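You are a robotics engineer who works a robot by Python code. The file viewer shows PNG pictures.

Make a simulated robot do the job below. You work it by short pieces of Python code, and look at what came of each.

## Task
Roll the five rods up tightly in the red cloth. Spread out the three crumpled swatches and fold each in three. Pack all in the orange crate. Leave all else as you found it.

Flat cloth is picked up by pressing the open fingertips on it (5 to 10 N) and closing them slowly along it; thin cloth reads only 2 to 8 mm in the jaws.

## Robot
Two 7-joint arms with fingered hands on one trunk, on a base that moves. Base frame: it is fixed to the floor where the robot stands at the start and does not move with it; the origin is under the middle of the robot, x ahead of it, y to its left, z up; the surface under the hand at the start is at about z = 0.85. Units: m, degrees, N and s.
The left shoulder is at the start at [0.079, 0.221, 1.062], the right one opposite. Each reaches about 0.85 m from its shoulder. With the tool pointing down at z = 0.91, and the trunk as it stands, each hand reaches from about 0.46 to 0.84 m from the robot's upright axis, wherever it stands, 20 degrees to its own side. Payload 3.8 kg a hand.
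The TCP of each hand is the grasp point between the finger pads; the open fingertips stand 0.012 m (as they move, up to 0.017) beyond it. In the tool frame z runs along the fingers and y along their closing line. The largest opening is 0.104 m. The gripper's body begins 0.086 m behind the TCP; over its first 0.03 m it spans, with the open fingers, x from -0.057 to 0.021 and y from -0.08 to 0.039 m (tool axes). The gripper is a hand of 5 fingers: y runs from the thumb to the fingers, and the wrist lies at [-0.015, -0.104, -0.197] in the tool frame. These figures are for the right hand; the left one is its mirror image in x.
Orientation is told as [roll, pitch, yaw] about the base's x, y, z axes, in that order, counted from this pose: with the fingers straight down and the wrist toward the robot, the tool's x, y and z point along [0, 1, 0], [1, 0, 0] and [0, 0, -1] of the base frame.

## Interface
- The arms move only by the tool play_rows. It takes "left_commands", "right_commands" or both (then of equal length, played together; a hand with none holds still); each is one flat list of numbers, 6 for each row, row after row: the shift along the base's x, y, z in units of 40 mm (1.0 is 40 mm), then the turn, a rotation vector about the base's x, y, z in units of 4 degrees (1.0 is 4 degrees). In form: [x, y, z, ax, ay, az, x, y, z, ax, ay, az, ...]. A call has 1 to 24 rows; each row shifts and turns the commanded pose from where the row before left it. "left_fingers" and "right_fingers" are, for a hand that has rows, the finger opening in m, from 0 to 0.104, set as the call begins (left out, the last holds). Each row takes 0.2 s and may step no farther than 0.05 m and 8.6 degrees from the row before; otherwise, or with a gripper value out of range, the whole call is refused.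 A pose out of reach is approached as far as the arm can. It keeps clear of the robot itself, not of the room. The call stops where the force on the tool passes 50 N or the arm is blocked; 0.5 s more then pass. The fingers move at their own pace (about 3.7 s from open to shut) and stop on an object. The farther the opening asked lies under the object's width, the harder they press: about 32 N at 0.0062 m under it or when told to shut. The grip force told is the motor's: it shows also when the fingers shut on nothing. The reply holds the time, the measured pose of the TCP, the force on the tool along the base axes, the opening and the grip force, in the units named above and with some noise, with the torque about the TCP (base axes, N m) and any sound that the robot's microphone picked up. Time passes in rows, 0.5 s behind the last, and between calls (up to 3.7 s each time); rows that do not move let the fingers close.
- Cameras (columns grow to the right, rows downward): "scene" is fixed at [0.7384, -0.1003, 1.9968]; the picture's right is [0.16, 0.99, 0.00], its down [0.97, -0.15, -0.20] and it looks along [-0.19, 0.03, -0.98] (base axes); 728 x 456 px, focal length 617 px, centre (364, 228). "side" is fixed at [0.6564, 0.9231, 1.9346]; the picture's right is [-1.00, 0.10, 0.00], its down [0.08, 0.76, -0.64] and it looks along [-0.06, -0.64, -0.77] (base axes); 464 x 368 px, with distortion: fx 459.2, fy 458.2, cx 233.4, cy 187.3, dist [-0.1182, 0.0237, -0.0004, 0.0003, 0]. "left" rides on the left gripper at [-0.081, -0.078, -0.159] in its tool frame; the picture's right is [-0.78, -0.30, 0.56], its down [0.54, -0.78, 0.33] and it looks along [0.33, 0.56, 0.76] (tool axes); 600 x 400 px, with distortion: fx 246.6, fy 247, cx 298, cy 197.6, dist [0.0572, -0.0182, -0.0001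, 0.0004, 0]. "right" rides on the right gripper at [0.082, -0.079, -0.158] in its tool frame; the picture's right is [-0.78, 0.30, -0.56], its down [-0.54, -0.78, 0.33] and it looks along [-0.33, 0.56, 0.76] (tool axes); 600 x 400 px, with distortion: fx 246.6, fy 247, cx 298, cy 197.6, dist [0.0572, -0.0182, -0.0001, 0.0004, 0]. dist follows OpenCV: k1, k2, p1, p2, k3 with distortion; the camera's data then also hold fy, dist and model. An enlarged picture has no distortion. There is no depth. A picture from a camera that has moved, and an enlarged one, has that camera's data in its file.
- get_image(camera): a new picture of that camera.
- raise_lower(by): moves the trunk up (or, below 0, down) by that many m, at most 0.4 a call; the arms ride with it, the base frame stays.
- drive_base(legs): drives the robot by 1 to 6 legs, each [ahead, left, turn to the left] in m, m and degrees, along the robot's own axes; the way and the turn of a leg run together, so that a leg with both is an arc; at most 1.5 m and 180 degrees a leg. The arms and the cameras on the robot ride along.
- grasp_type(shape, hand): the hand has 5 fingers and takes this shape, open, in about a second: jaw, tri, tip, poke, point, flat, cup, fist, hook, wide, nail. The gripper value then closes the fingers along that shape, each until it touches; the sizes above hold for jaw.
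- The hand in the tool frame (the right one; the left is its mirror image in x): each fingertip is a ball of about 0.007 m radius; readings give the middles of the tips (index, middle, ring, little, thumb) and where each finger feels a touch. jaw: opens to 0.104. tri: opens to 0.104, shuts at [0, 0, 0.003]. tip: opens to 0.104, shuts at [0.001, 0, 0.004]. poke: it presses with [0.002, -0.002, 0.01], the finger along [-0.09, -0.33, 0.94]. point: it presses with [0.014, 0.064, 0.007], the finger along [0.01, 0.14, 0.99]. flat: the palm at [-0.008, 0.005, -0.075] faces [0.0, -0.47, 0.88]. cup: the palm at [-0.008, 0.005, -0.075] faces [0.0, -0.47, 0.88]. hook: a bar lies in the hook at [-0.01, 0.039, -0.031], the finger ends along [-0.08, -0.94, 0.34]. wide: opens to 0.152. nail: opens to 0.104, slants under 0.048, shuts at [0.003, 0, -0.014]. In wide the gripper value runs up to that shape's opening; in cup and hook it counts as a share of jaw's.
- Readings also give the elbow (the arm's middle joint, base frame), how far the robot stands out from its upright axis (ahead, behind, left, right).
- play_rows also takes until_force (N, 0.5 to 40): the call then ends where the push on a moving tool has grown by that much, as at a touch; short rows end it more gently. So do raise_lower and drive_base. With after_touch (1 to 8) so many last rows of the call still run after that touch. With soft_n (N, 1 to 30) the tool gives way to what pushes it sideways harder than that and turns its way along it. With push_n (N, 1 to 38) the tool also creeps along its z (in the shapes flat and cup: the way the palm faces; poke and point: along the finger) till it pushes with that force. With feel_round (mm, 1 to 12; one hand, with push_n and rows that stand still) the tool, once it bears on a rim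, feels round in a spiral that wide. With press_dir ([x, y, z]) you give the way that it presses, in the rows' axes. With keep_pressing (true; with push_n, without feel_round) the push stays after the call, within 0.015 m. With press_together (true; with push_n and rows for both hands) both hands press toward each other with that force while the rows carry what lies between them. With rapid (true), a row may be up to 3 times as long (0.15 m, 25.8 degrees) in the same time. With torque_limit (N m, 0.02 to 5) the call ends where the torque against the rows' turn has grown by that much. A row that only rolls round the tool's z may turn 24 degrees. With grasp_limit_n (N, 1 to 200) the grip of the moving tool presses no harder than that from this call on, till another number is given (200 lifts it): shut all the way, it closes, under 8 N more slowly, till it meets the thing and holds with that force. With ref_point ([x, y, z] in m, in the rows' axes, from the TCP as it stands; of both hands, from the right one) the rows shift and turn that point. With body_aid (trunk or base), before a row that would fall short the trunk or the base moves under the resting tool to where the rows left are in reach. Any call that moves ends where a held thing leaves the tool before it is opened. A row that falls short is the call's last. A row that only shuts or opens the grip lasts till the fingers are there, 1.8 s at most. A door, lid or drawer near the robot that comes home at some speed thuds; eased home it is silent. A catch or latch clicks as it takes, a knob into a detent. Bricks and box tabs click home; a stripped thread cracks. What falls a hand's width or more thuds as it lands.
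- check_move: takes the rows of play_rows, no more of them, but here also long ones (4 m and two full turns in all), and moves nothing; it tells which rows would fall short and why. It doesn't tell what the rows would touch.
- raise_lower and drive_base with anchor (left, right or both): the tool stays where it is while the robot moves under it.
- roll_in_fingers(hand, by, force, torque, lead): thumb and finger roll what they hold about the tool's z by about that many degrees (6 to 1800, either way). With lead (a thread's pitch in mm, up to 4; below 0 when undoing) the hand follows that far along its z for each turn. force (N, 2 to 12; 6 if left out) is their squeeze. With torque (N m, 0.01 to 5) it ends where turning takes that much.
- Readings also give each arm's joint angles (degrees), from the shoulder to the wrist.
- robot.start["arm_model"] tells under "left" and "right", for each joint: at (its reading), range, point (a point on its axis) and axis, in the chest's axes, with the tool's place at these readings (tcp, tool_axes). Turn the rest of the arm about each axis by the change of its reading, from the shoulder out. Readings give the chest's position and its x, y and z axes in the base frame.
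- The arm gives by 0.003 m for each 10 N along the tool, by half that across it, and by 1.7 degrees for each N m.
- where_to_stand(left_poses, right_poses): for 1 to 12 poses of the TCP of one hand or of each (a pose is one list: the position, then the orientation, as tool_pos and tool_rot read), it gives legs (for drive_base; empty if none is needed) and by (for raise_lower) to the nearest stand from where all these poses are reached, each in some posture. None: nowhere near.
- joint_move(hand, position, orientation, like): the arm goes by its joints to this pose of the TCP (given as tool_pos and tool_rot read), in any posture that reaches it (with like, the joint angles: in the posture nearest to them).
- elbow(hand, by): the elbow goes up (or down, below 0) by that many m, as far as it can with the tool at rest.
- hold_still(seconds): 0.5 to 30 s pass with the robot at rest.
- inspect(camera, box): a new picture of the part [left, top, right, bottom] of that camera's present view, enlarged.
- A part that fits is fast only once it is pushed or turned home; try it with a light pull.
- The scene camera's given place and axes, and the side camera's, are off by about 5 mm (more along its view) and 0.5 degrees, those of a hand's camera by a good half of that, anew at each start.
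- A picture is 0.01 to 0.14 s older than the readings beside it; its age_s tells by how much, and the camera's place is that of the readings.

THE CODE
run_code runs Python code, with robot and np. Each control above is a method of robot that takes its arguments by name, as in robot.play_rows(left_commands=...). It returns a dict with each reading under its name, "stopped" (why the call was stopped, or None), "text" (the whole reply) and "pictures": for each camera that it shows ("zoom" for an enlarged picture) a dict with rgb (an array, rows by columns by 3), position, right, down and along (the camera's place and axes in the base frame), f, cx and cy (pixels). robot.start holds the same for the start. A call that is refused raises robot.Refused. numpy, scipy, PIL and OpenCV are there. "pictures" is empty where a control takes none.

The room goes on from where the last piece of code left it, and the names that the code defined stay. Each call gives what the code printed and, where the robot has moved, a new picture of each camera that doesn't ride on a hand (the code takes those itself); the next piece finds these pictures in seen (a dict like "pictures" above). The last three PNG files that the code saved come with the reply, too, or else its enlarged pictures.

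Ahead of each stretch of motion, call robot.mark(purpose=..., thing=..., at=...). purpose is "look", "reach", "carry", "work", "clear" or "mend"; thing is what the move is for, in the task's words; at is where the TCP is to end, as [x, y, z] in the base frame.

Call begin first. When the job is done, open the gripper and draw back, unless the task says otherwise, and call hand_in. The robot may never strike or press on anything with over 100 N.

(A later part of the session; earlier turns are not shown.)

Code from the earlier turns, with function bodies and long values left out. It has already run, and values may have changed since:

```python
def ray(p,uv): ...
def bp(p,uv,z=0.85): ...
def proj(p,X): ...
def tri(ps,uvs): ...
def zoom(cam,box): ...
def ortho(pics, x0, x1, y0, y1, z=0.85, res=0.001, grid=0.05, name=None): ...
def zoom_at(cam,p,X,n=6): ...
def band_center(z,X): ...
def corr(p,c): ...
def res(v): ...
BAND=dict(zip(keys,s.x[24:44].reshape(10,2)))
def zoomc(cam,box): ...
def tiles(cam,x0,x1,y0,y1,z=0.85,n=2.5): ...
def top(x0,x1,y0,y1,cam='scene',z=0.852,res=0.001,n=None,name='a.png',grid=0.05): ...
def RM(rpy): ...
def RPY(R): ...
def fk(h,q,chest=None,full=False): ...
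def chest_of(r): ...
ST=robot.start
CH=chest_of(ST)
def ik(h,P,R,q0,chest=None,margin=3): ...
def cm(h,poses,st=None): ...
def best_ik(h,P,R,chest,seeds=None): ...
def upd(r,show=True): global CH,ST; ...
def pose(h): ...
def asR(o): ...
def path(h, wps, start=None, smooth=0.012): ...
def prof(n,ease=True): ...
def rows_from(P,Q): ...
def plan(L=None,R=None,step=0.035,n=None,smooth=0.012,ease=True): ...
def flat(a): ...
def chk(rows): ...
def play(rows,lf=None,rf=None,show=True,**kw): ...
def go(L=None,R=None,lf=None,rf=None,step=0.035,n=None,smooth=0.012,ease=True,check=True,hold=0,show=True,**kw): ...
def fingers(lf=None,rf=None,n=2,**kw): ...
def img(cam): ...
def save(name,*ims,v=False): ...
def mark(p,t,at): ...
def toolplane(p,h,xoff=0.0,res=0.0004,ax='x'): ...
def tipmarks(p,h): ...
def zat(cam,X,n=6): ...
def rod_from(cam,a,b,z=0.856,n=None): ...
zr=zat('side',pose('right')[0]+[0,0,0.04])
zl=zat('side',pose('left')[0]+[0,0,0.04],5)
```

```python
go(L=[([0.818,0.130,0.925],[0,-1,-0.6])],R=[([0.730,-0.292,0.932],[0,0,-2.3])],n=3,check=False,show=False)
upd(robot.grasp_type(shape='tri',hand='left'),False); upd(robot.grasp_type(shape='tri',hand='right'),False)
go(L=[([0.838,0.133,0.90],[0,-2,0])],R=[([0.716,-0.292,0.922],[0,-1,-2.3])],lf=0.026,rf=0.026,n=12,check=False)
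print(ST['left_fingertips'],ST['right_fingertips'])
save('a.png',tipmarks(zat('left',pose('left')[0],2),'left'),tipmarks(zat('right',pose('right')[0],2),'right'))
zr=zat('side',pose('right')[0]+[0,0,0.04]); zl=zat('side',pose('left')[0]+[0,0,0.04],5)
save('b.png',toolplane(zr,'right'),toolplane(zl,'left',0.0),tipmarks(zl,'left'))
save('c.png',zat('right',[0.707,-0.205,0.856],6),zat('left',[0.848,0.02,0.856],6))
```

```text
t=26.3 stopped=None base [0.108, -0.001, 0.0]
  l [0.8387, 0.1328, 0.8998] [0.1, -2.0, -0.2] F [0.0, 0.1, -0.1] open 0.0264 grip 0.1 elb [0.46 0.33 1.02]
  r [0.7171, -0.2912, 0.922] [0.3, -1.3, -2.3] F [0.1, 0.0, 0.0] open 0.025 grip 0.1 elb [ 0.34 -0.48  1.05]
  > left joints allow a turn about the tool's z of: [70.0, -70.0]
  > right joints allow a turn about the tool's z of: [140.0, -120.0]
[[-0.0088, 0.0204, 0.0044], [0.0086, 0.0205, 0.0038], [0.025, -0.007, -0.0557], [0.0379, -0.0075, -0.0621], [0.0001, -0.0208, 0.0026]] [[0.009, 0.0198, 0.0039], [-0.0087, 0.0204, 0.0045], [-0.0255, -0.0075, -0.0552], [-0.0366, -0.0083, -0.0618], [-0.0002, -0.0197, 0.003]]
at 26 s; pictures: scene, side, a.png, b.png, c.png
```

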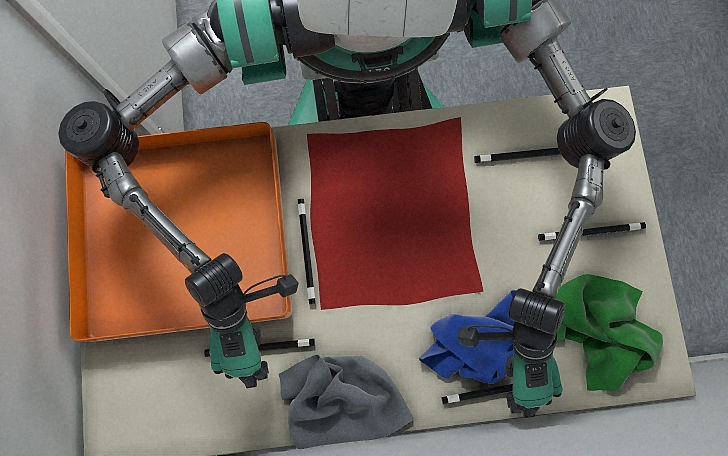

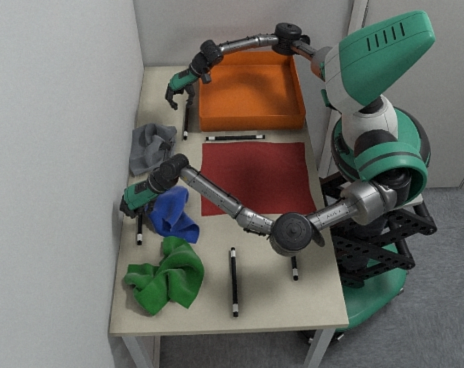

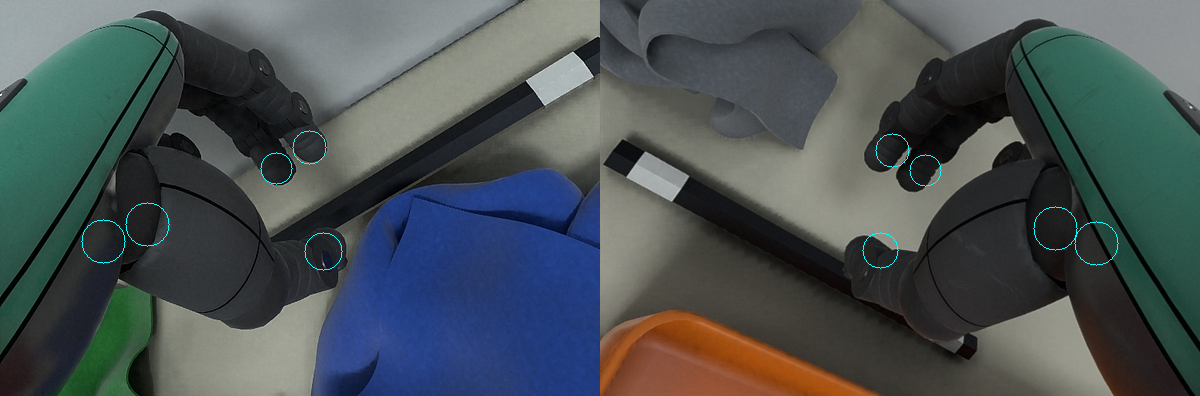

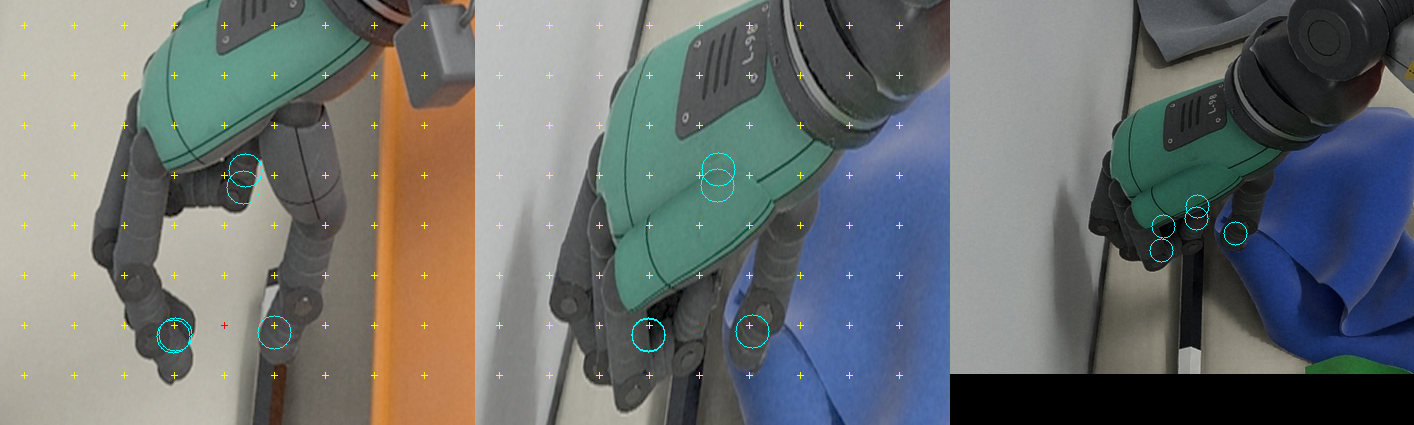

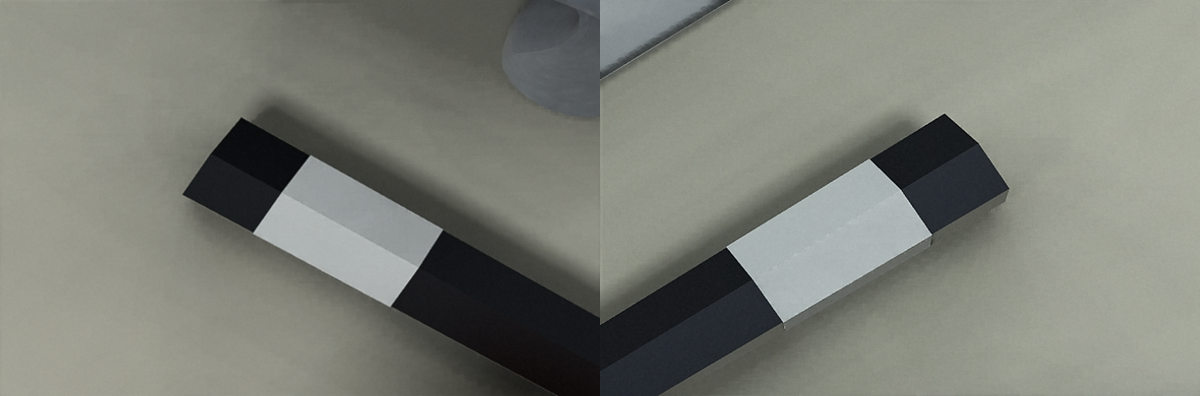

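```python
mark('reach','rod',[0.848,0.141,0.860])
go(L=[([0.8465,0.141,0.885],[0,-2,0.3]),([0.8475,0.141,0.864],[0,-2,0.3])],R=[([0.711,-0.294,0.90],[0,2,-2.5]),([0.7085,-0.296,0.865],[0,0,-2.5])],step=0.018,check=False)
save('a.png',tipmarks(zat('left',pose('left')[0],3),'left'),tipmarks(zat('right',pose('right')[0],3),'right'))
r=play({'left':np.zeros((5,6)),'right':np.zeros((5,6))},push_n=3)
```

```text
t=27.9 stopped=None base [0.108, -0.001, 0.0]
  l [0.8479, 0.1417, 0.864] [0.1, -2.0, 0.3] F [0.2, 0.3, -0.2] open 0.0264 grip 0.0 elb [0.46 0.32 1.01]
  r [0.7085, -0.2968, 0.8647] [-0.1, 0.4, -2.7] F [0.0, -0.2, -0.3] open 0.0252 grip 0.1 elb [ 0.32 -0.48  1.04]
  > left joints allow a turn about the tool's z of: [60.0, -60.0]
  > right joints allow a turn about the tool's z of: [160.0, -130.0]
t=29.3 stopped=None base [0.108, -0.001, 0.0]
  l [0.8476, 0.1417, 0.8595] [0.1, -2.0, 0.3] F [-0.2, 0.2, 2.3] open 0.0266 grip 0.0 elb [0.46 0.33 1.01]
  r [0.7079, -0.2967, 0.8597] [-0.1, 0.3, -2.7] F [0.1, 0.0, 1.7] open 0.0266 grip 0.1 elb [ 0.32 -0.48  1.04]
  > left_mean force: [-0.03, 0.14, 0.74]
  > left_touch: [-, -, -, -, [-0.0033, -0.0247, 0.0125]]
  > right_mean force: [0.1, 0.0, 0.52]
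  > right_touch: [[0.0099, 0.0202, 0.0121], -, -, -, [0.0038, -0.0239, 0.0115]]
  > left joints allow a turn about the tool's z of: [60.0, -60.0]
  > right joints allow a turn about the tool's z of: [160.0, -130.0]
at 29 s; pictures: scene, side, a.png
```

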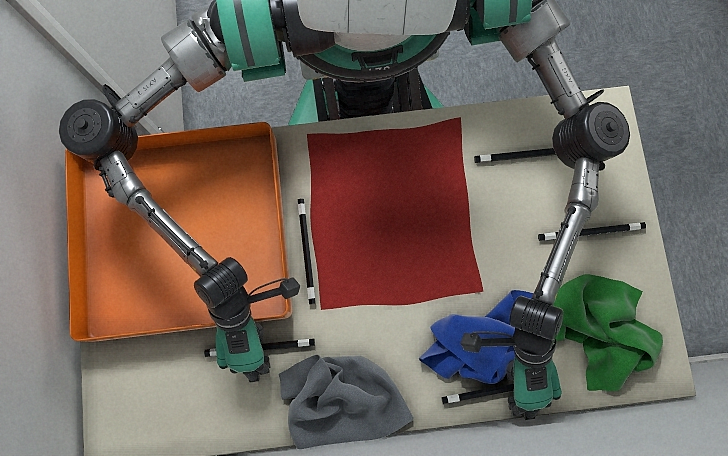

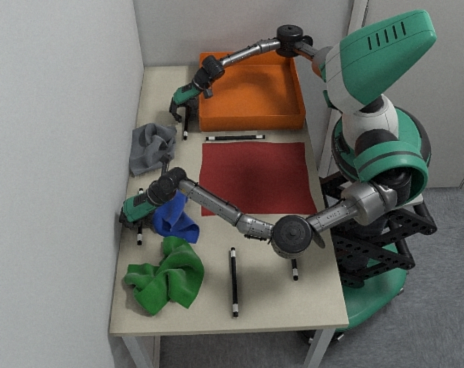

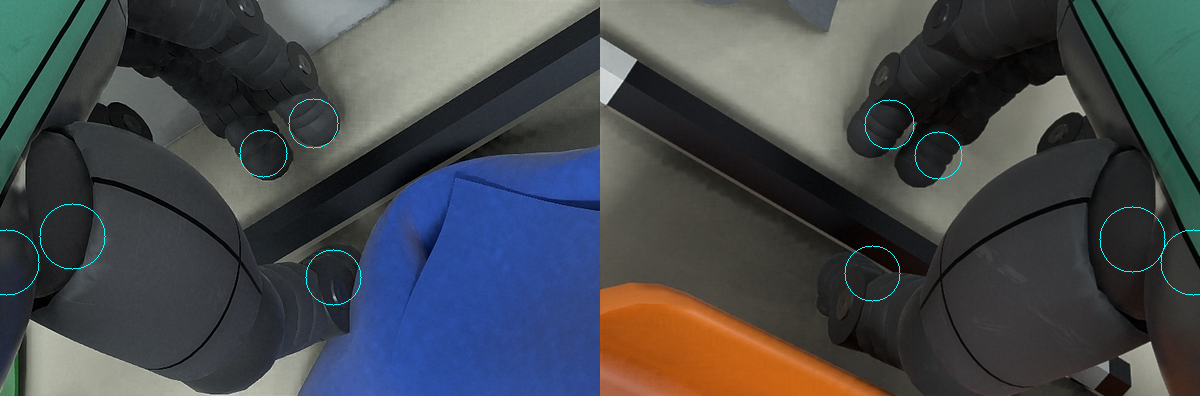

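```python
L=np.zeros((8,6)); L[:2,4]=0.8/4
r=play({'left':L,'right':np.zeros((8,6))},lf=0.0,rf=0.0,push_n=3,grasp_limit_n=5)
print(ST['left_fingertips'],ST['right_fingertips'])
save('a.png',tipmarks(zat('left',pose('left')[0],3),'left'),tipmarks(zat('right',pose('right')[0],3),'right'))
```

```text
t=31.4 stopped=None base [0.108, -0.001, 0.0]
  l [0.8474, 0.1416, 0.8595] [0.2, -0.6, 0.3] F [-0.6, 0.2, 2.7] open 0.0079 grip 5.0 elb [0.46 0.32 1.01]
  r [0.7075, -0.2964, 0.8598] [-0.1, 0.2, -2.7] F [0.5, -0.1, 2.8] open 0.0111 grip 5.2 elb [ 0.32 -0.48  1.03]
  > left_mean force: [-0.45, 0.02, 2.81]
  > left_touch: [[-0.0088, 0.0047, 0.0045], [0.0077, 0.0034, 0.0041], -, -, [-0.0013, -0.0123, 0.0075]]
  > right_mean force: [0.11, -0.05, 2.81]
  > right_touch: [[0.0067, 0.0108, 0.0077], [-0.0078, 0.0058, 0.0043], -, -, [0.0003, -0.0074, 0.0038]]
  > left joints allow a turn about the tool's z of: [60.0, -60.0]
  > right joints allow a turn about the tool's z of: [160.0, -130.0]
[[-0.0095, 0.0096, 0.0034], [0.01, 0.009, 0.0034], [0.0252, -0.0062, -0.0625], [0.0361, -0.0069, -0.0682], [0.0, -0.0154, 0.0026]] [[0.0075, 0.0115, 0.004], [-0.0079, 0.0124, 0.0044], [-0.0253, -0.0067, -0.0623], [-0.0363, -0.0075, -0.068], [0.0003, -0.0128, 0.0033]]
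at 31 s; pictures: scene, side, a.png
```

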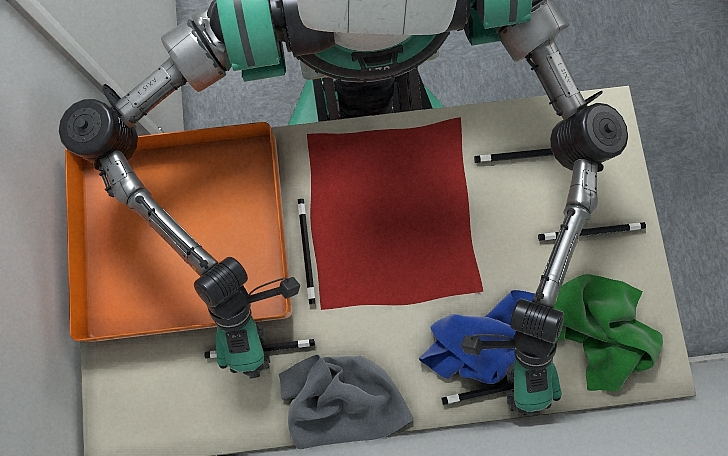

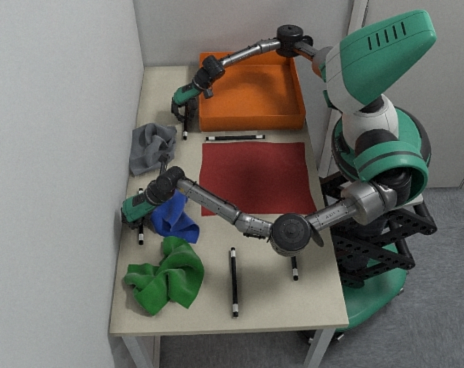

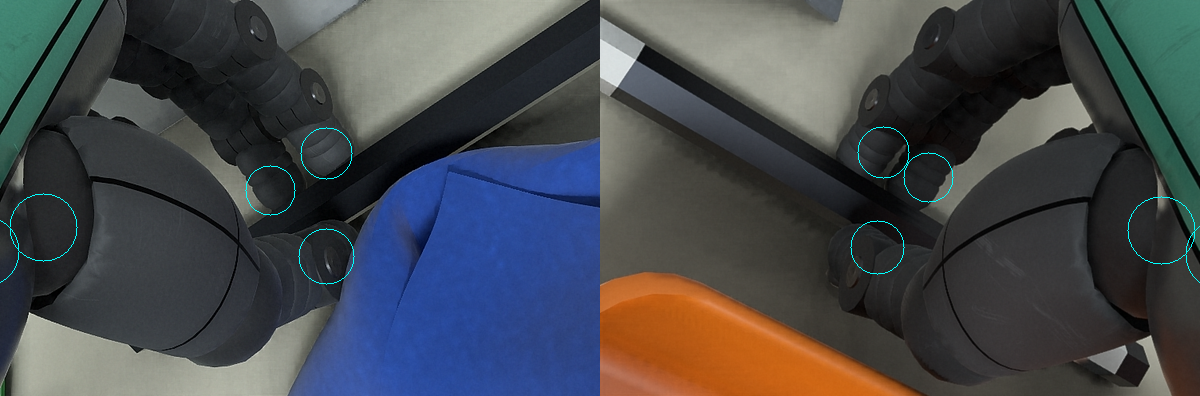

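```python
mark('carry','rod',[0.42,0.02,0.865])
up=np.tile([0,0,0.2,0,0,0],(6,1)).astype(float); up[0,2]=0.1
L=up.copy(); L[3:,0]=-0.05
r=play({'left':L,'right':up})
print(ST['left_fingertips'],ST['right_fingertips'])
save('a.png',img('left'),img('right'))
save('b.png',zat('side',pose('left')[0]+[0,0,0.0],4),zat('side',pose('right')[0]+[0,0,0.0],4))
```

```text
t=32.9 stopped=stopped in row 6 (left hand): the held thing left the tool; the commanded pose is now the measured one base [0.108, -0.001, 0.0]
  l [0.842, 0.1418, 0.9012] [-0.2, -0.4, 0.4] F [0.3, -0.2, 0.1] open 0.0011 grip 0.1 elb [0.46 0.32 1.02]
  r [0.7078, -0.2967, 0.9025] [-0.1, 0.4, -2.8] F [0.0, -0.2, -0.5] open 0.0092 grip 4.4 elb [ 0.33 -0.48  1.04]
  > right_touch: [[0.0093, 0.0068, 0.0052], [-0.008, 0.0066, 0.0038], -, -, [-0.0002, -0.0071, 0.0044]]
  > left joints allow a turn about the tool's z of: [60.0, -60.0]
  > right joints allow a turn about the tool's z of: [150.0, -130.0]
  > stopped in row 6 (left hand): the held thing left the tool; the commanded pose is now the measured one
[[-0.0077, 0.0065, 0.004], [0.0095, 0.0039, 0.0037], [0.0246, -0.0066, -0.0612], [0.0363, -0.0079, -0.0653], [-0.0006, -0.0074, 0.0014]] [[0.0088, 0.0122, 0.0048], [-0.0079, 0.0124, 0.0044], [-0.0252, -0.0058, -0.064], [-0.0376, -0.0065, -0.0698], [0.0003, -0.0128, 0.0033]]
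at 33 s; pictures: scene, side, a.png, b.png
```

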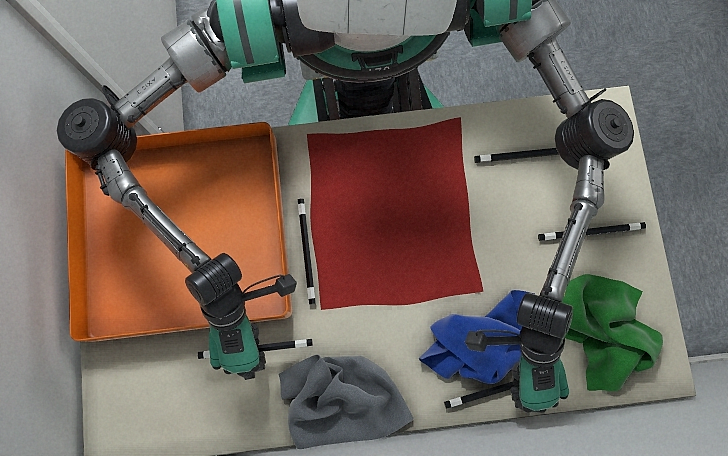

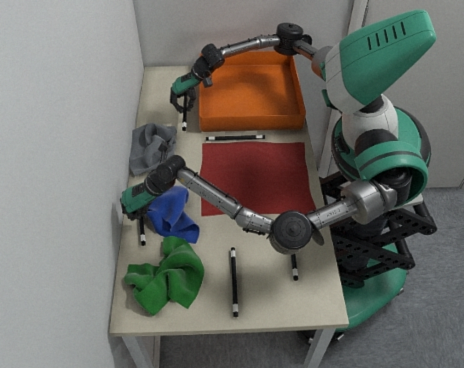

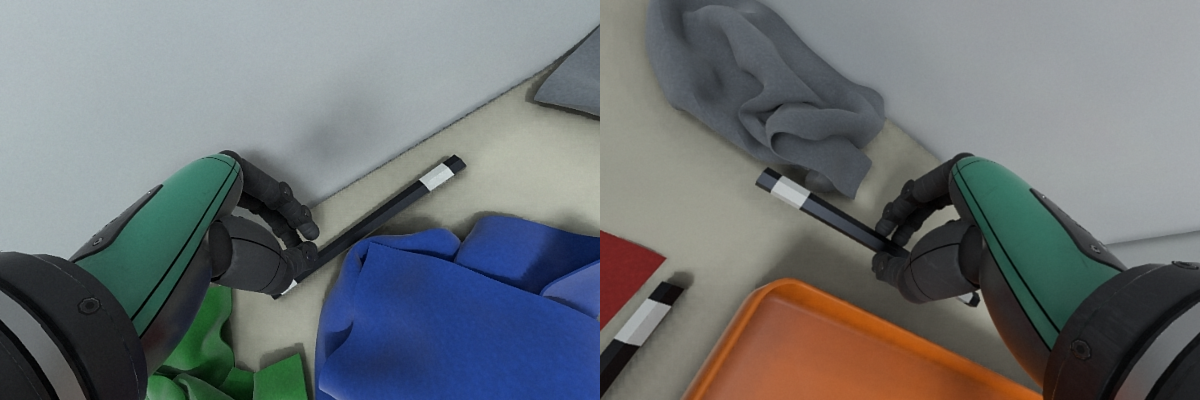

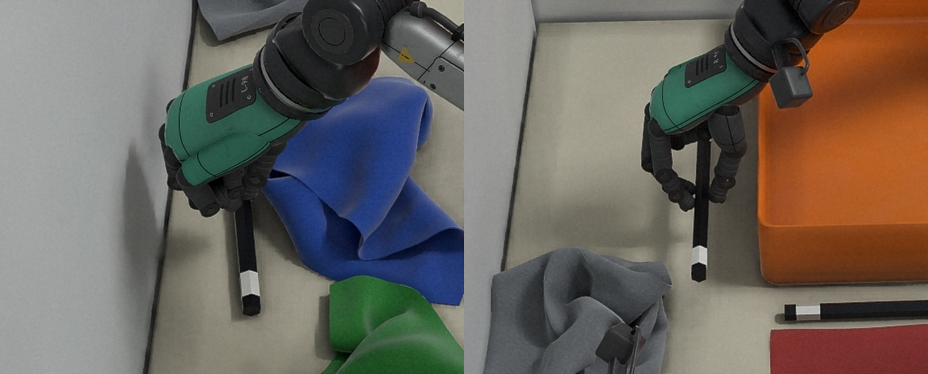

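```python
for cam in ('scene','side','left'): print(cam,rod_from(cam,[0.856,0.033],[0.835,0.19]))
pl=img('left'); zz=zat('left',[0.845,0.11,0.856],2)
ortho([zz,pl],0.75,0.92,-0.03,0.25,z=0.854,res=0.0004,grid=0.02,name='a.png')
top(0.75,0.92,-0.03,0.25,res=0.0004,grid=0.02,name='b.png',z=0.854)
print(ST['right_force'],ST['right_torque'])
```

```text
scene [array([0.8562, 0.0368]), None]
side [None, array([0.839 , 0.1939])]
left [array([0.8558, 0.0331]), array([0.8328, 0.1899])]
[0.0, -0.2, -0.5] [0.04, -0.01, 0.0]
at 33 s; pictures: a.png, b.png
```

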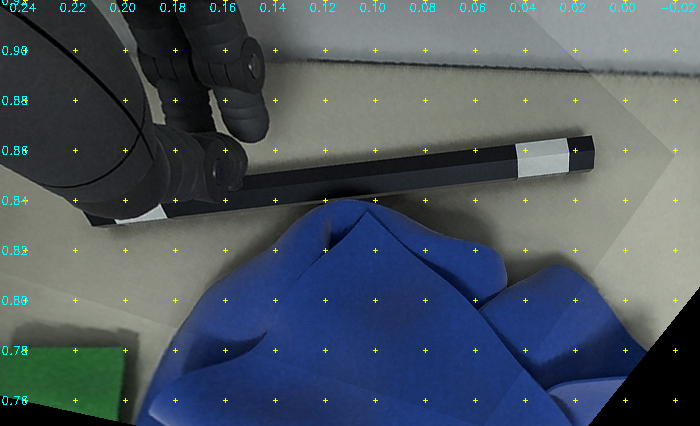

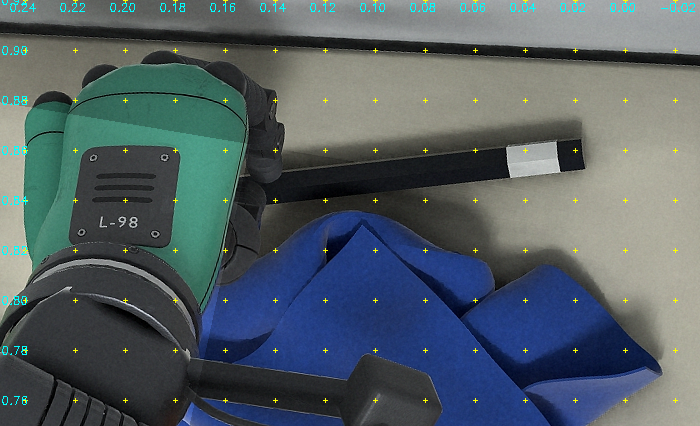

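```python
mark('mend','rod',[0.8455,0.113,0.860])
go(L=[([0.8415,0.143,0.885],[0,0,7.3])],lf=0.025,n=5,check=False,show=False)
go(L=[([0.8418,0.142,0.862],[0,0,7.3]),([0.8455,0.113,0.8615],[0,0,7.3])],step=0.01,smooth=0.003,check=False)
save('a.png',tipmarks(zat('left',pose('left')[0],3),'left'),zat('side',pose('left')[0]+[0,0,0.0],5))
```

```text
t=36.5 stopped=None base [0.108, -0.001, 0.0]
  l [0.8457, 0.1126, 0.8612] [-0.1, 0.0, 7.4] F [0.0, 0.0, -0.2] open 0.025 grip 0.0 elb [0.47 0.29 1.01]
  r [0.7081, -0.2966, 0.9026] [-0.1, 0.4, -2.8] F [0.1, 0.0, -0.7] open 0.0103 grip 5.0 elb [ 0.33 -0.48  1.04]
  > right_touch: [[0.0083, 0.0052, 0.0051], [-0.0089, 0.0054, 0.0038], -, -, [0.0001, -0.0078, 0.004]]
  > left joints allow a turn about the tool's z of: [70.0, -50.0]
at 37 s; pictures: scene, side, a.png
```

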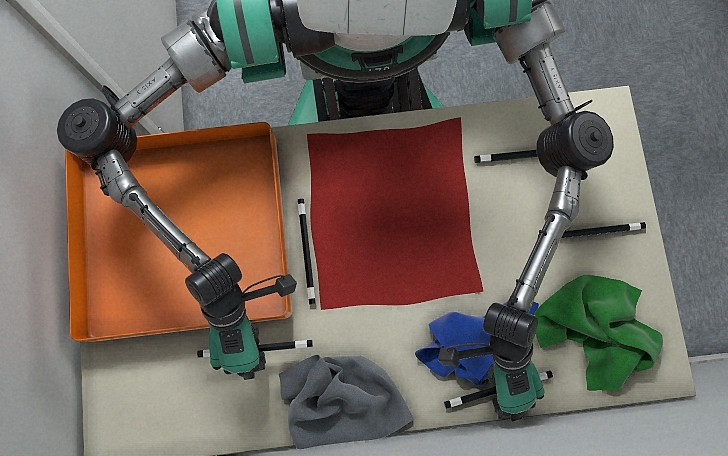

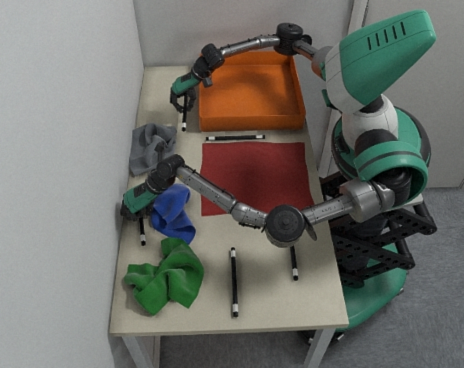

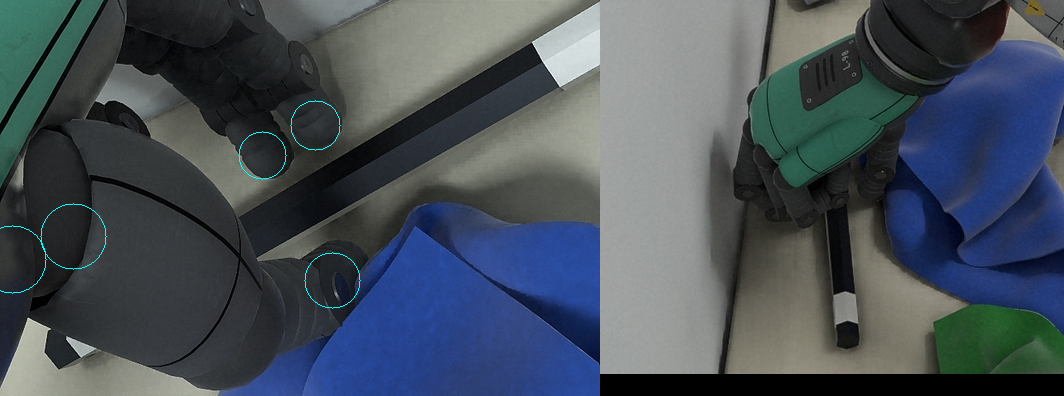

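```python
def grab_rod(h,lim=5,push=2.5,pre=3):
    f={'lf':0.0} if h=='left' else {'rf':0.0}
    play({h:np.zeros((pre,6))},push_n=push,show=False)
    play({h:np.zeros((8,6))},push_n=push,grasp_limit_n=lim,**f)
    print(ST[h+'_fingertips'])
grab_rod('left')
mark('carry','rod',[0.42,0.02,0.865])
r=play({'left':up})
save('a.png',img('left'),zat('side',pose('left')[0]+[0,0,0.0],4))
```

```text
t=40.2 stopped=None base [0.108, -0.001, 0.0]
  l [0.8452, 0.1124, 0.8595] [-0.1, 0.0, 7.4] F [-0.5, 0.0, 3.3] open 0.007 grip 5.1 elb [0.47 0.29 1.01]
  r [0.7077, -0.2967, 0.9029] [-0.1, 0.4, -2.8] F [0.1, -0.2, -0.9] open 0.0105 grip 5.2 elb [ 0.33 -0.48  1.04]
  > left_mean force: [-0.55, -0.39, 2.73]
  > left_touch: [[-0.0083, 0.0049, 0.0051], [0.0095, 0.0059, 0.0051], -, -, [-0.0002, -0.009, 0.0044]]
  > right_mean force: [0.12, -0.09, -0.82]
  > right_touch: [[0.0078, 0.0059, 0.0054], [-0.0095, 0.0057, 0.0037], -, -, [-0.0002, -0.0067, 0.0043]]
  > left joints allow a turn about the tool's z of: [70.0, -50.0]
[[-0.0087, 0.011, 0.0041], [0.0089, 0.0111, 0.004], [0.0254, -0.0051, -0.0634], [0.0359, -0.0059, -0.069], [0.0001, -0.014, 0.0035]]
t=41.8 stopped=None base [0.108, -0.001, 0.0]
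  l [0.8456, 0.1124, 0.9025] [-0.1, 0.0, 7.4] F [0.1, 0.1, -0.4] open 0.007 grip 4.9 elb [0.47 0.29 1.03]
  r [0.7081, -0.2967, 0.9026] [-0.1, 0.4, -2.8] F [0.0, -0.1, -0.6] open 0.0103 grip 5.5 elb [ 0.33 -0.48  1.04]
  > left_touch: [[-0.0074, 0.0061, 0.005], [0.0087, 0.0046, 0.0051], -, -, [0.0006, -0.0081, 0.0041]]
  > right_touch: [[0.0091, 0.0063, 0.0042], [-0.009, 0.0052, 0.0043], -, -, [0.0006, -0.0068, 0.0041]]
  > left joints allow a turn about the tool's z of: [60.0, -50.0]
at 42 s; pictures: scene, side, a.png
```

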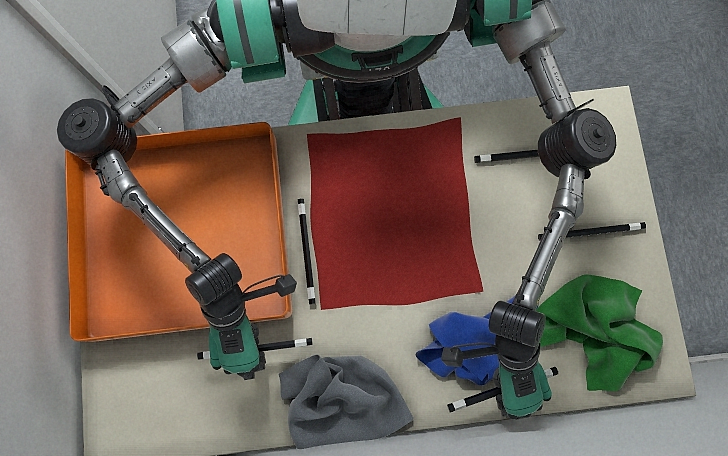

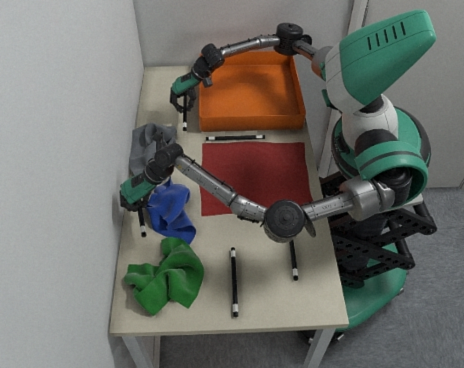

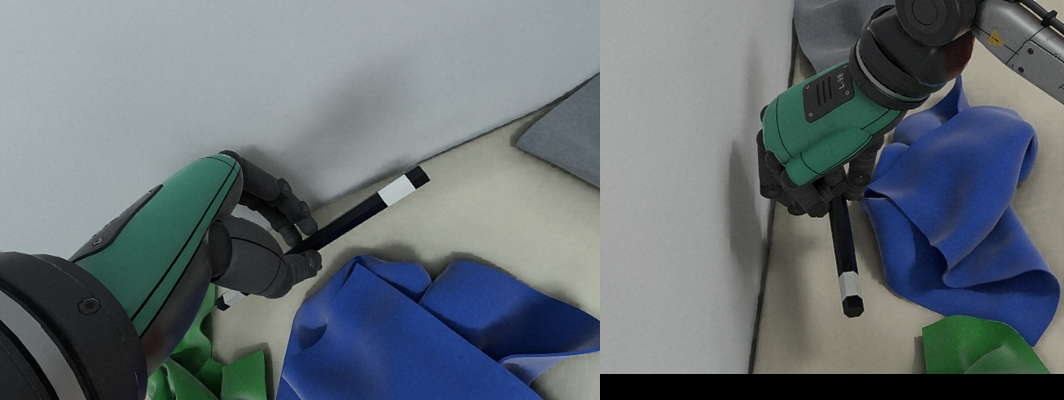

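```python
mark('carry','rod',[0.446,-0.009,0.863])
upd(robot.raise_lower(by=0.16),False)
upd(robot.drive_base(legs=[[-0.15,0,0]]))
print(ST['chest position'],ST['chest axes'],ST['trunk travel left (down, up)'],ST['stands out'])
for x in (0.33,0.38,0.44,0.5,0.56):
    print(x,''.join('%4d'%th if best_ik('left',[x,0.07,0.865],RM([0,th,0]),CH)[1]<1e-3 else '   .' for th in (-45,-30,-15,0,15,30,45,60,75,90)))
def held(h,L=0.08):
    # the held rod's bands in the tool frame, taking its axis at tool z = 0.0045
    P,R=pose(h); out=[]
    for s in (1,-1):
        X=P+R@np.array([s*L,-0.001,0.0045]); zz=zat(h,X,3); c=band_center(zz,X)
        if c is None or c[0]>90: out.append(None); continue
        o=R.T@(zz['position']-P); d=R.T@ray(zz,c[1:3])[0]; out.append(o+d*(0.0045-o[2])/d[2])
    return out
print(held('left'),held('right'))
for h in ('left','right'):
    P,R=pose(h); o=[]
    for s in (1,-1):
        X=P+R@np.array([s*0.08,-0.001,0.0045]); ps=[zat(c,X) for c in ('scene','side')]; cs=[band_center(p,X) for p in ps]
        if all(c is not None and c[0]<70 for c in cs): Y,e=tri(ps,[c[1:3] for c in cs]); print(h,s,R.T@(Y-P),np.round(e,4))
save('a.png',img('left'),img('right'))
```

```text
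t=45.6 stopped=None base [-0.0376, -0.0007, 0.0]
  l [0.6868, 0.1125, 1.0667] [0.1, -0.5, 7.4] F [-0.8, -0.4, 0.2] open 0.0069 grip 4.6 elb [0.28 0.2  1.2 ]
  r [0.5485, -0.2974, 1.066] [-0.1, -0.1, -2.8] F [-0.5, 0.0, -0.7] open 0.0097 grip 5.0 elb [ 0.17 -0.43  1.15]
  > left_touch: [[-0.0081, 0.0054, 0.0051], [0.0096, 0.0055, 0.0052], -, -, [-0.0001, -0.0078, 0.005]]
  > right_touch: [[0.009, 0.0061, 0.0039], [-0.0094, 0.0062, 0.0031], -, -, [-0.0004, -0.0076, 0.0041]]
[-0.0626, -0.0003, 1.2389] [[0.9987, 0.0014, -0.0518], [-0.0014, 1.0, 0.0001], [0.0518, 0.0, 0.9987]] [-0.31, 0.146] [0.78, 0.35, 0.3, 0.51]
0.33  -45 -30 -15   0  15  30  45  60  75   .
0.38  -45 -30 -15   0  15  30  45  60  75   .
0.44  -45 -30 -15   0  15  30  45   .   .   .
0.5  -45 -30 -15   0  15  30   .   .   .   .
0.56  -45 -30 -15   0  15   .   .   .   .   .
[array([ 0.0829, -0.0064,  0.0045]), array([-0.0795,  0.0014,  0.0045])] [array([ 0.0839, -0.0068,  0.0045]), array([-0.0827, -0.0066,  0.0045])]
left 1 [ 0.088  -0.003  -0.0026] [0.0013 0.0013]
right 1 [ 0.0803 -0.0032 -0.0009] [0.0003 0.0003]
at 46 s; pictures: scene, side, a.png
```

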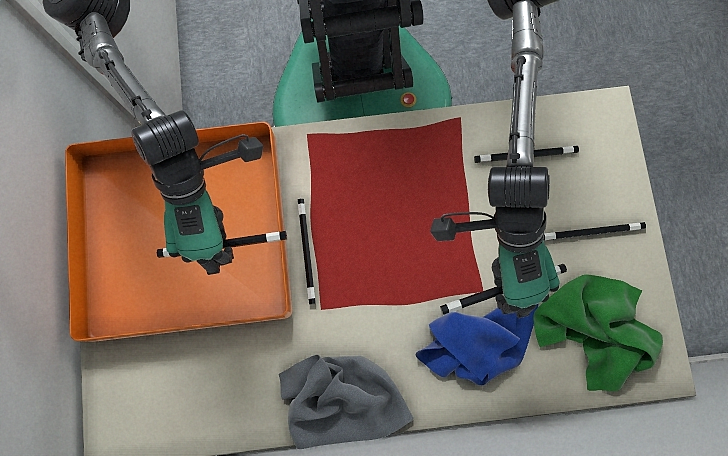

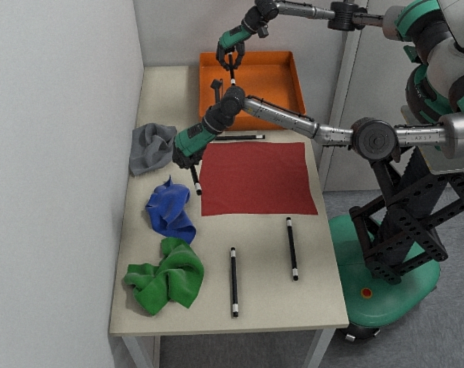

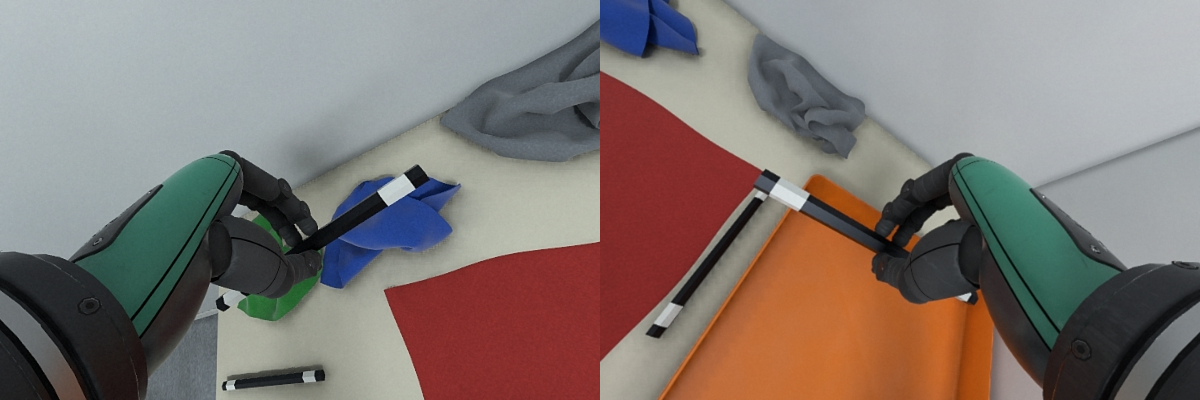

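```python
YAW=-3.3; U=np.array([np.cos(np.radians(YAW)),np.sin(np.radians(YAW)),0]); V=np.array([-U[1],U[0],0]); EZ=np.array([0,0,1.])
A=np.array([0.446,-0.009,0.863])
go(R=[([0.47,-0.07,0.96],[0,0,YAW]),(A+[0,0,0.04],[0,0,YAW]),(A+[0,0,0.006],[0,0,YAW])],L=[([0.47,0.235,0.98],[0,0,YAW])],step=0.03,smooth=0.02)
go(R=[(A+[0,0,-0.004],[0,0,YAW])],n=5,ease=False,until_force=1.5,check=False)
save('a.png',img('right'),zat('scene',A,3))
```

```text
t=49.7 stopped=None base [-0.0377, -0.0007, 0.0]
  l [0.476, 0.2345, 0.9756] [0.1, 0.4, -3.1] F [0.3, 0.1, -0.4] open 0.0069 grip 5.5 elb [0.11 0.41 1.05]
  r [0.4535, -0.0096, 0.8654] [0.1, 0.2, -3.1] F [0.1, -0.3, -0.6] open 0.01 grip 5.0 elb [ 0.19 -0.31  1.05]
  > left_touch: [[-0.0087, 0.0057, 0.0048], [0.009, 0.0055, 0.0049], -, -, [-0.0005, -0.0077, 0.0052]]
  > right_touch: [[0.0091, 0.0059, 0.004], [-0.0085, 0.0059, 0.004], -, -, [0.0008, -0.0078, 0.0043]]
  > left joints allow a turn about the tool's z of: [190.0, -60.0]
  > right joints allow a turn about the tool's z of: [60.0, -150.0]
t=51.5 stopped=stopped in row 5 (right hand): the force on the tool changed by as much as was asked; the commanded pose now lies on the row's line, as far along as the tool got base [-0.0377, -0.0007, 0.0]
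  l [0.4759, 0.2345, 0.9756] [0.1, 0.4, -3.1] F [0.2, 0.1, -0.4] open 0.0073 grip 5.2 elb [0.11 0.41 1.05]
  r [0.4468, -0.0084, 0.8609] [0.1, 0.2, -3.5] F [-0.1, -0.3, 1.1] open 0.0103 grip 5.1 elb [ 0.19 -0.31  1.04]
  > left_touch: [[-0.0084, 0.006, 0.0054], [0.0092, 0.0049, 0.0054], -, -, [0.0, -0.0079, 0.0053]]
  > right_touch: [[0.0084, 0.0062, 0.004], [-0.0084, 0.0062, 0.0047], -, -, [0.0001, -0.0061, 0.0038]]
  > right joints allow a turn about the tool's z of: [60.0, -160.0]
  > stopped in row 5 (right hand): the force on the tool changed by as much as was asked; the commanded pose now lies on the row's line, as far along as the tool got
at 51 s; pictures: scene, side, a.png
```

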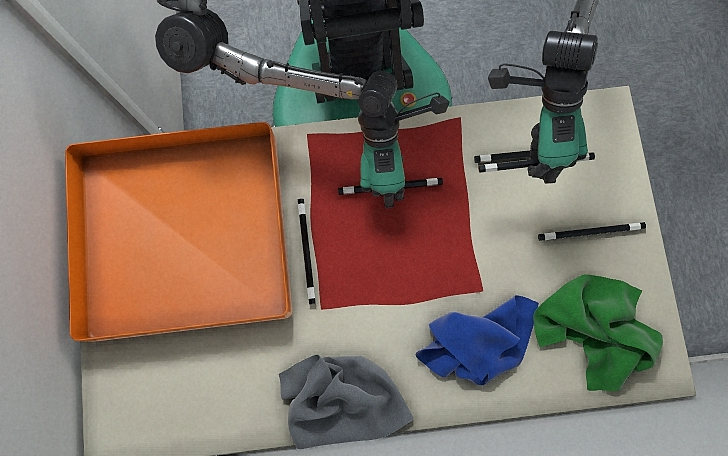

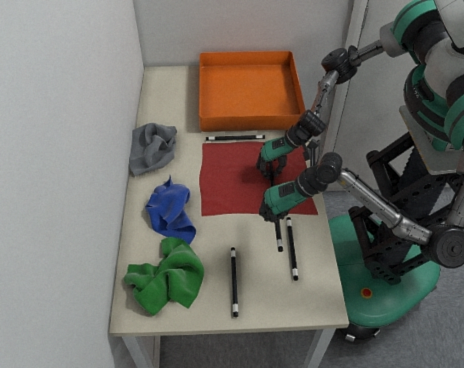

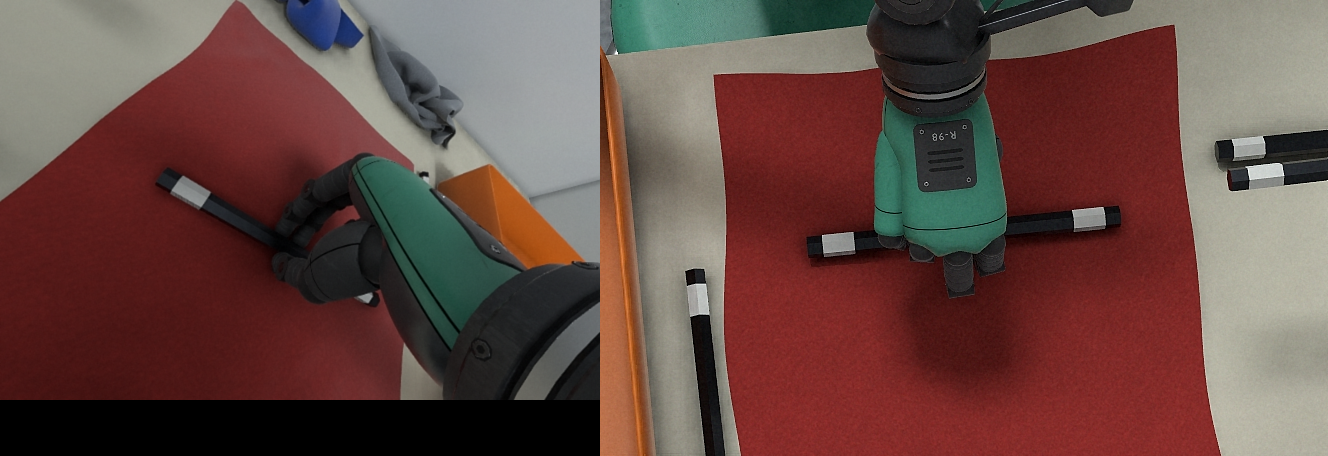

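```python
mark('clear','rod',A+[0,0,0.05])
r=np.zeros((4,6)); r[0,2]=0.0015/0.04
play({'right':r},rf=0.024,show=False)
P=pose('right')[0]
go(R=[(P+[0,0,0.035],None)],n=3,check=False,show=False)
print(rod_from('scene',A+V*0.08,A-V*0.08,z=0.857))
mark('reach','rod',[0.542,-0.157,0.862])
B=A-U*0.0145
go(R=[([0.49,-0.12,0.94],[0,0,35]),([0.542,-0.155,0.945],[0,0,87.8])],rf=0.078,step=0.03,smooth=0.02)
mark('carry','rod',B+[0,0,0.014])
go(L=[(B+[0.005,0.02,0.07],[0,0,YAW+1.5]),(B+[0,0,0.03],[0,0,YAW+2])],step=0.03,smooth=0.02)
save('a.png',img('left'),img('right'))
top(0.3,0.68,-0.25,0.2,res=0.0006,z=0.857,name='b.png')
```

```text
[array([0.4514, 0.0708]), array([ 0.4426, -0.0892])]
t=57.5 stopped=None base [-0.0377, -0.0007, 0.0]
  l [0.4759, 0.2344, 0.9757] [0.1, 0.4, -3.1] F [0.3, 0.2, -0.5] open 0.0083 grip 5.2 elb [0.11 0.41 1.05]
  r [0.5415, -0.1549, 0.9449] [-0.3, -0.1, 87.7] F [0.2, 0.0, -0.2] open 0.0777 grip 0.0 elb [ 0.23 -0.34  1.13]
  > left_touch: [[-0.0088, 0.0058, 0.0037], [0.0086, 0.0046, 0.0048], -, -, [-0.0008, -0.0081, 0.005]]
  > right joints allow a turn about the tool's z of: [200.0, -20.0]
t=60.4 stopped=None base [-0.0377, -0.0008, 0.0]
  l [0.4317, -0.0087, 0.8927] [-0.1, -0.2, -1.4] F [-0.4, -0.1, -0.3] open 0.007 grip 4.7 elb [0.15 0.27 1.  ]
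  r [0.5416, -0.1549, 0.9448] [-0.3, -0.1, 87.6] F [-0.1, 0.1, -0.3] open 0.0777 grip 0.0 elb [ 0.23 -0.34  1.13]
  > left_touch: [[-0.0085, 0.0057, 0.0043], [0.009, 0.0054, 0.0049], -, -, [0.0005, -0.0084, 0.005]]
  > left joints allow a turn about the tool's z of: [180.0, -60.0]
at 60 s; pictures: scene, side, a.png, b.png
```

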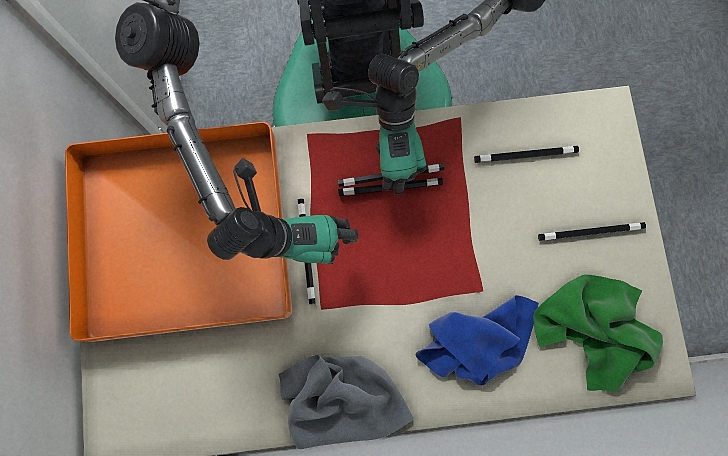

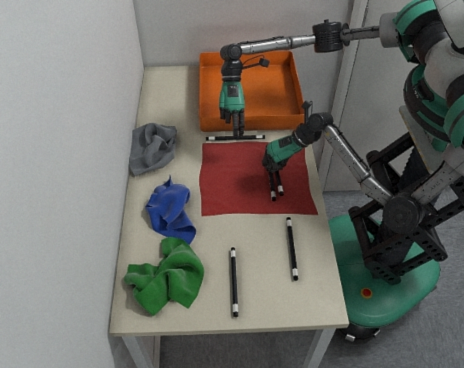

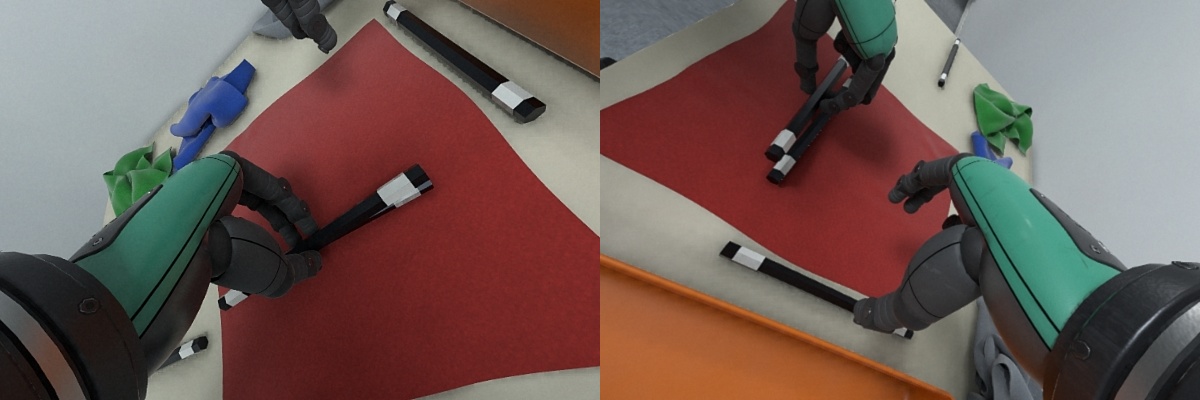

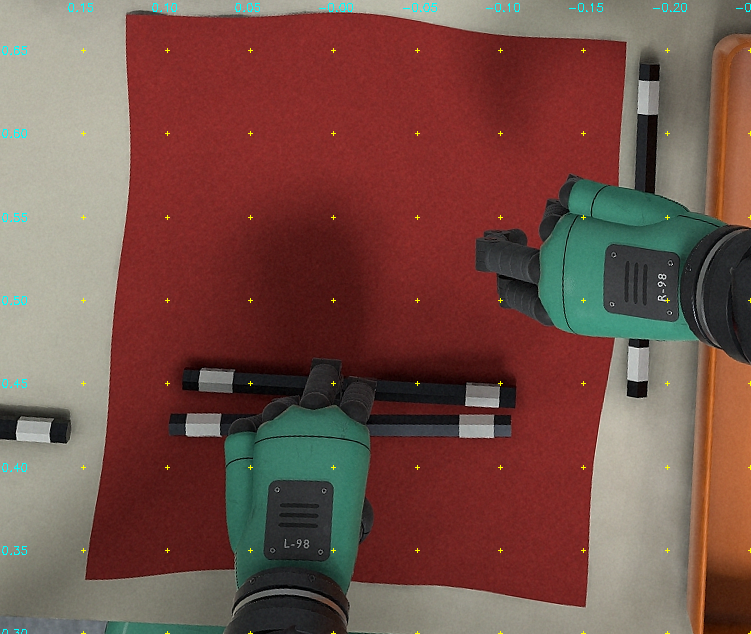

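```python
def held3(h,cams=('scene','side')):
    P,R=pose(h); o=[]
    for s in (1,-1):
        X=P+R@np.array([s*0.08,-0.001,0.0045]); z=zat('scene',X); c=band_center(z,X)
        o.append(bp(z,c[1:3],X[2]) if c is not None else None)
    return o
def rodinfo(a,b):
    a=np.array(a);b=np.array(b); d=a-b
    if d[1]<0: d=-d
    return (a+b)/2,np.degrees(np.arctan2(-d[0],d[1])),np.linalg.norm(d)
o=held3('left'); print(o,rodinfo(*o))
z=zat('side',pose('left')[0]+[0,0.08,0]); 
a=[0.4514,0.0708];b=[0.4426,-0.0892]; print(rodinfo(a,b))
zz=zat('right',[0.435,-0.088,0.872],4)
save('a.png',z,zz)
zr=zat('scene',[0.54,-0.19,0.9],4); 
save('b.png',tipmarks(zat('left',pose('right')[0]+[0,0,-0.03],2),'right'),tipmarks(zat('side',pose('right')[0]+[0,0,0.0],5),'right'))
print(ST['right_fingertips'])
print(rod_from('right',BAND['5a'],BAND['5b']),rod_from('scene',BAND['5a'],BAND['5b']))
```

```text
[array([0.4338, 0.0736, 0.8881]), array([ 0.4308, -0.0859,  0.8883])] (array([ 0.4323, -0.0061,  0.8882]), np.float64(-1.0873220729100554), np.float64(0.15951664756683828))
(array([ 0.447 , -0.0092]), np.float64(-3.1480960995627694), np.float64(0.16024181726378417))
[[0.0093, 0.0456, 0.004], [-0.0091, 0.0456, 0.004], [-0.0251, -0.0069, -0.0561], [-0.036, -0.0087, -0.062], [0.0002, -0.047, 0.0024]]
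[array([ 0.4599, -0.1894]), array([ 0.626 , -0.1986])] [array([ 0.4617, -0.1826]), array([ 0.6217, -0.1886])]
at 60 s; pictures: a.png, b.png
```

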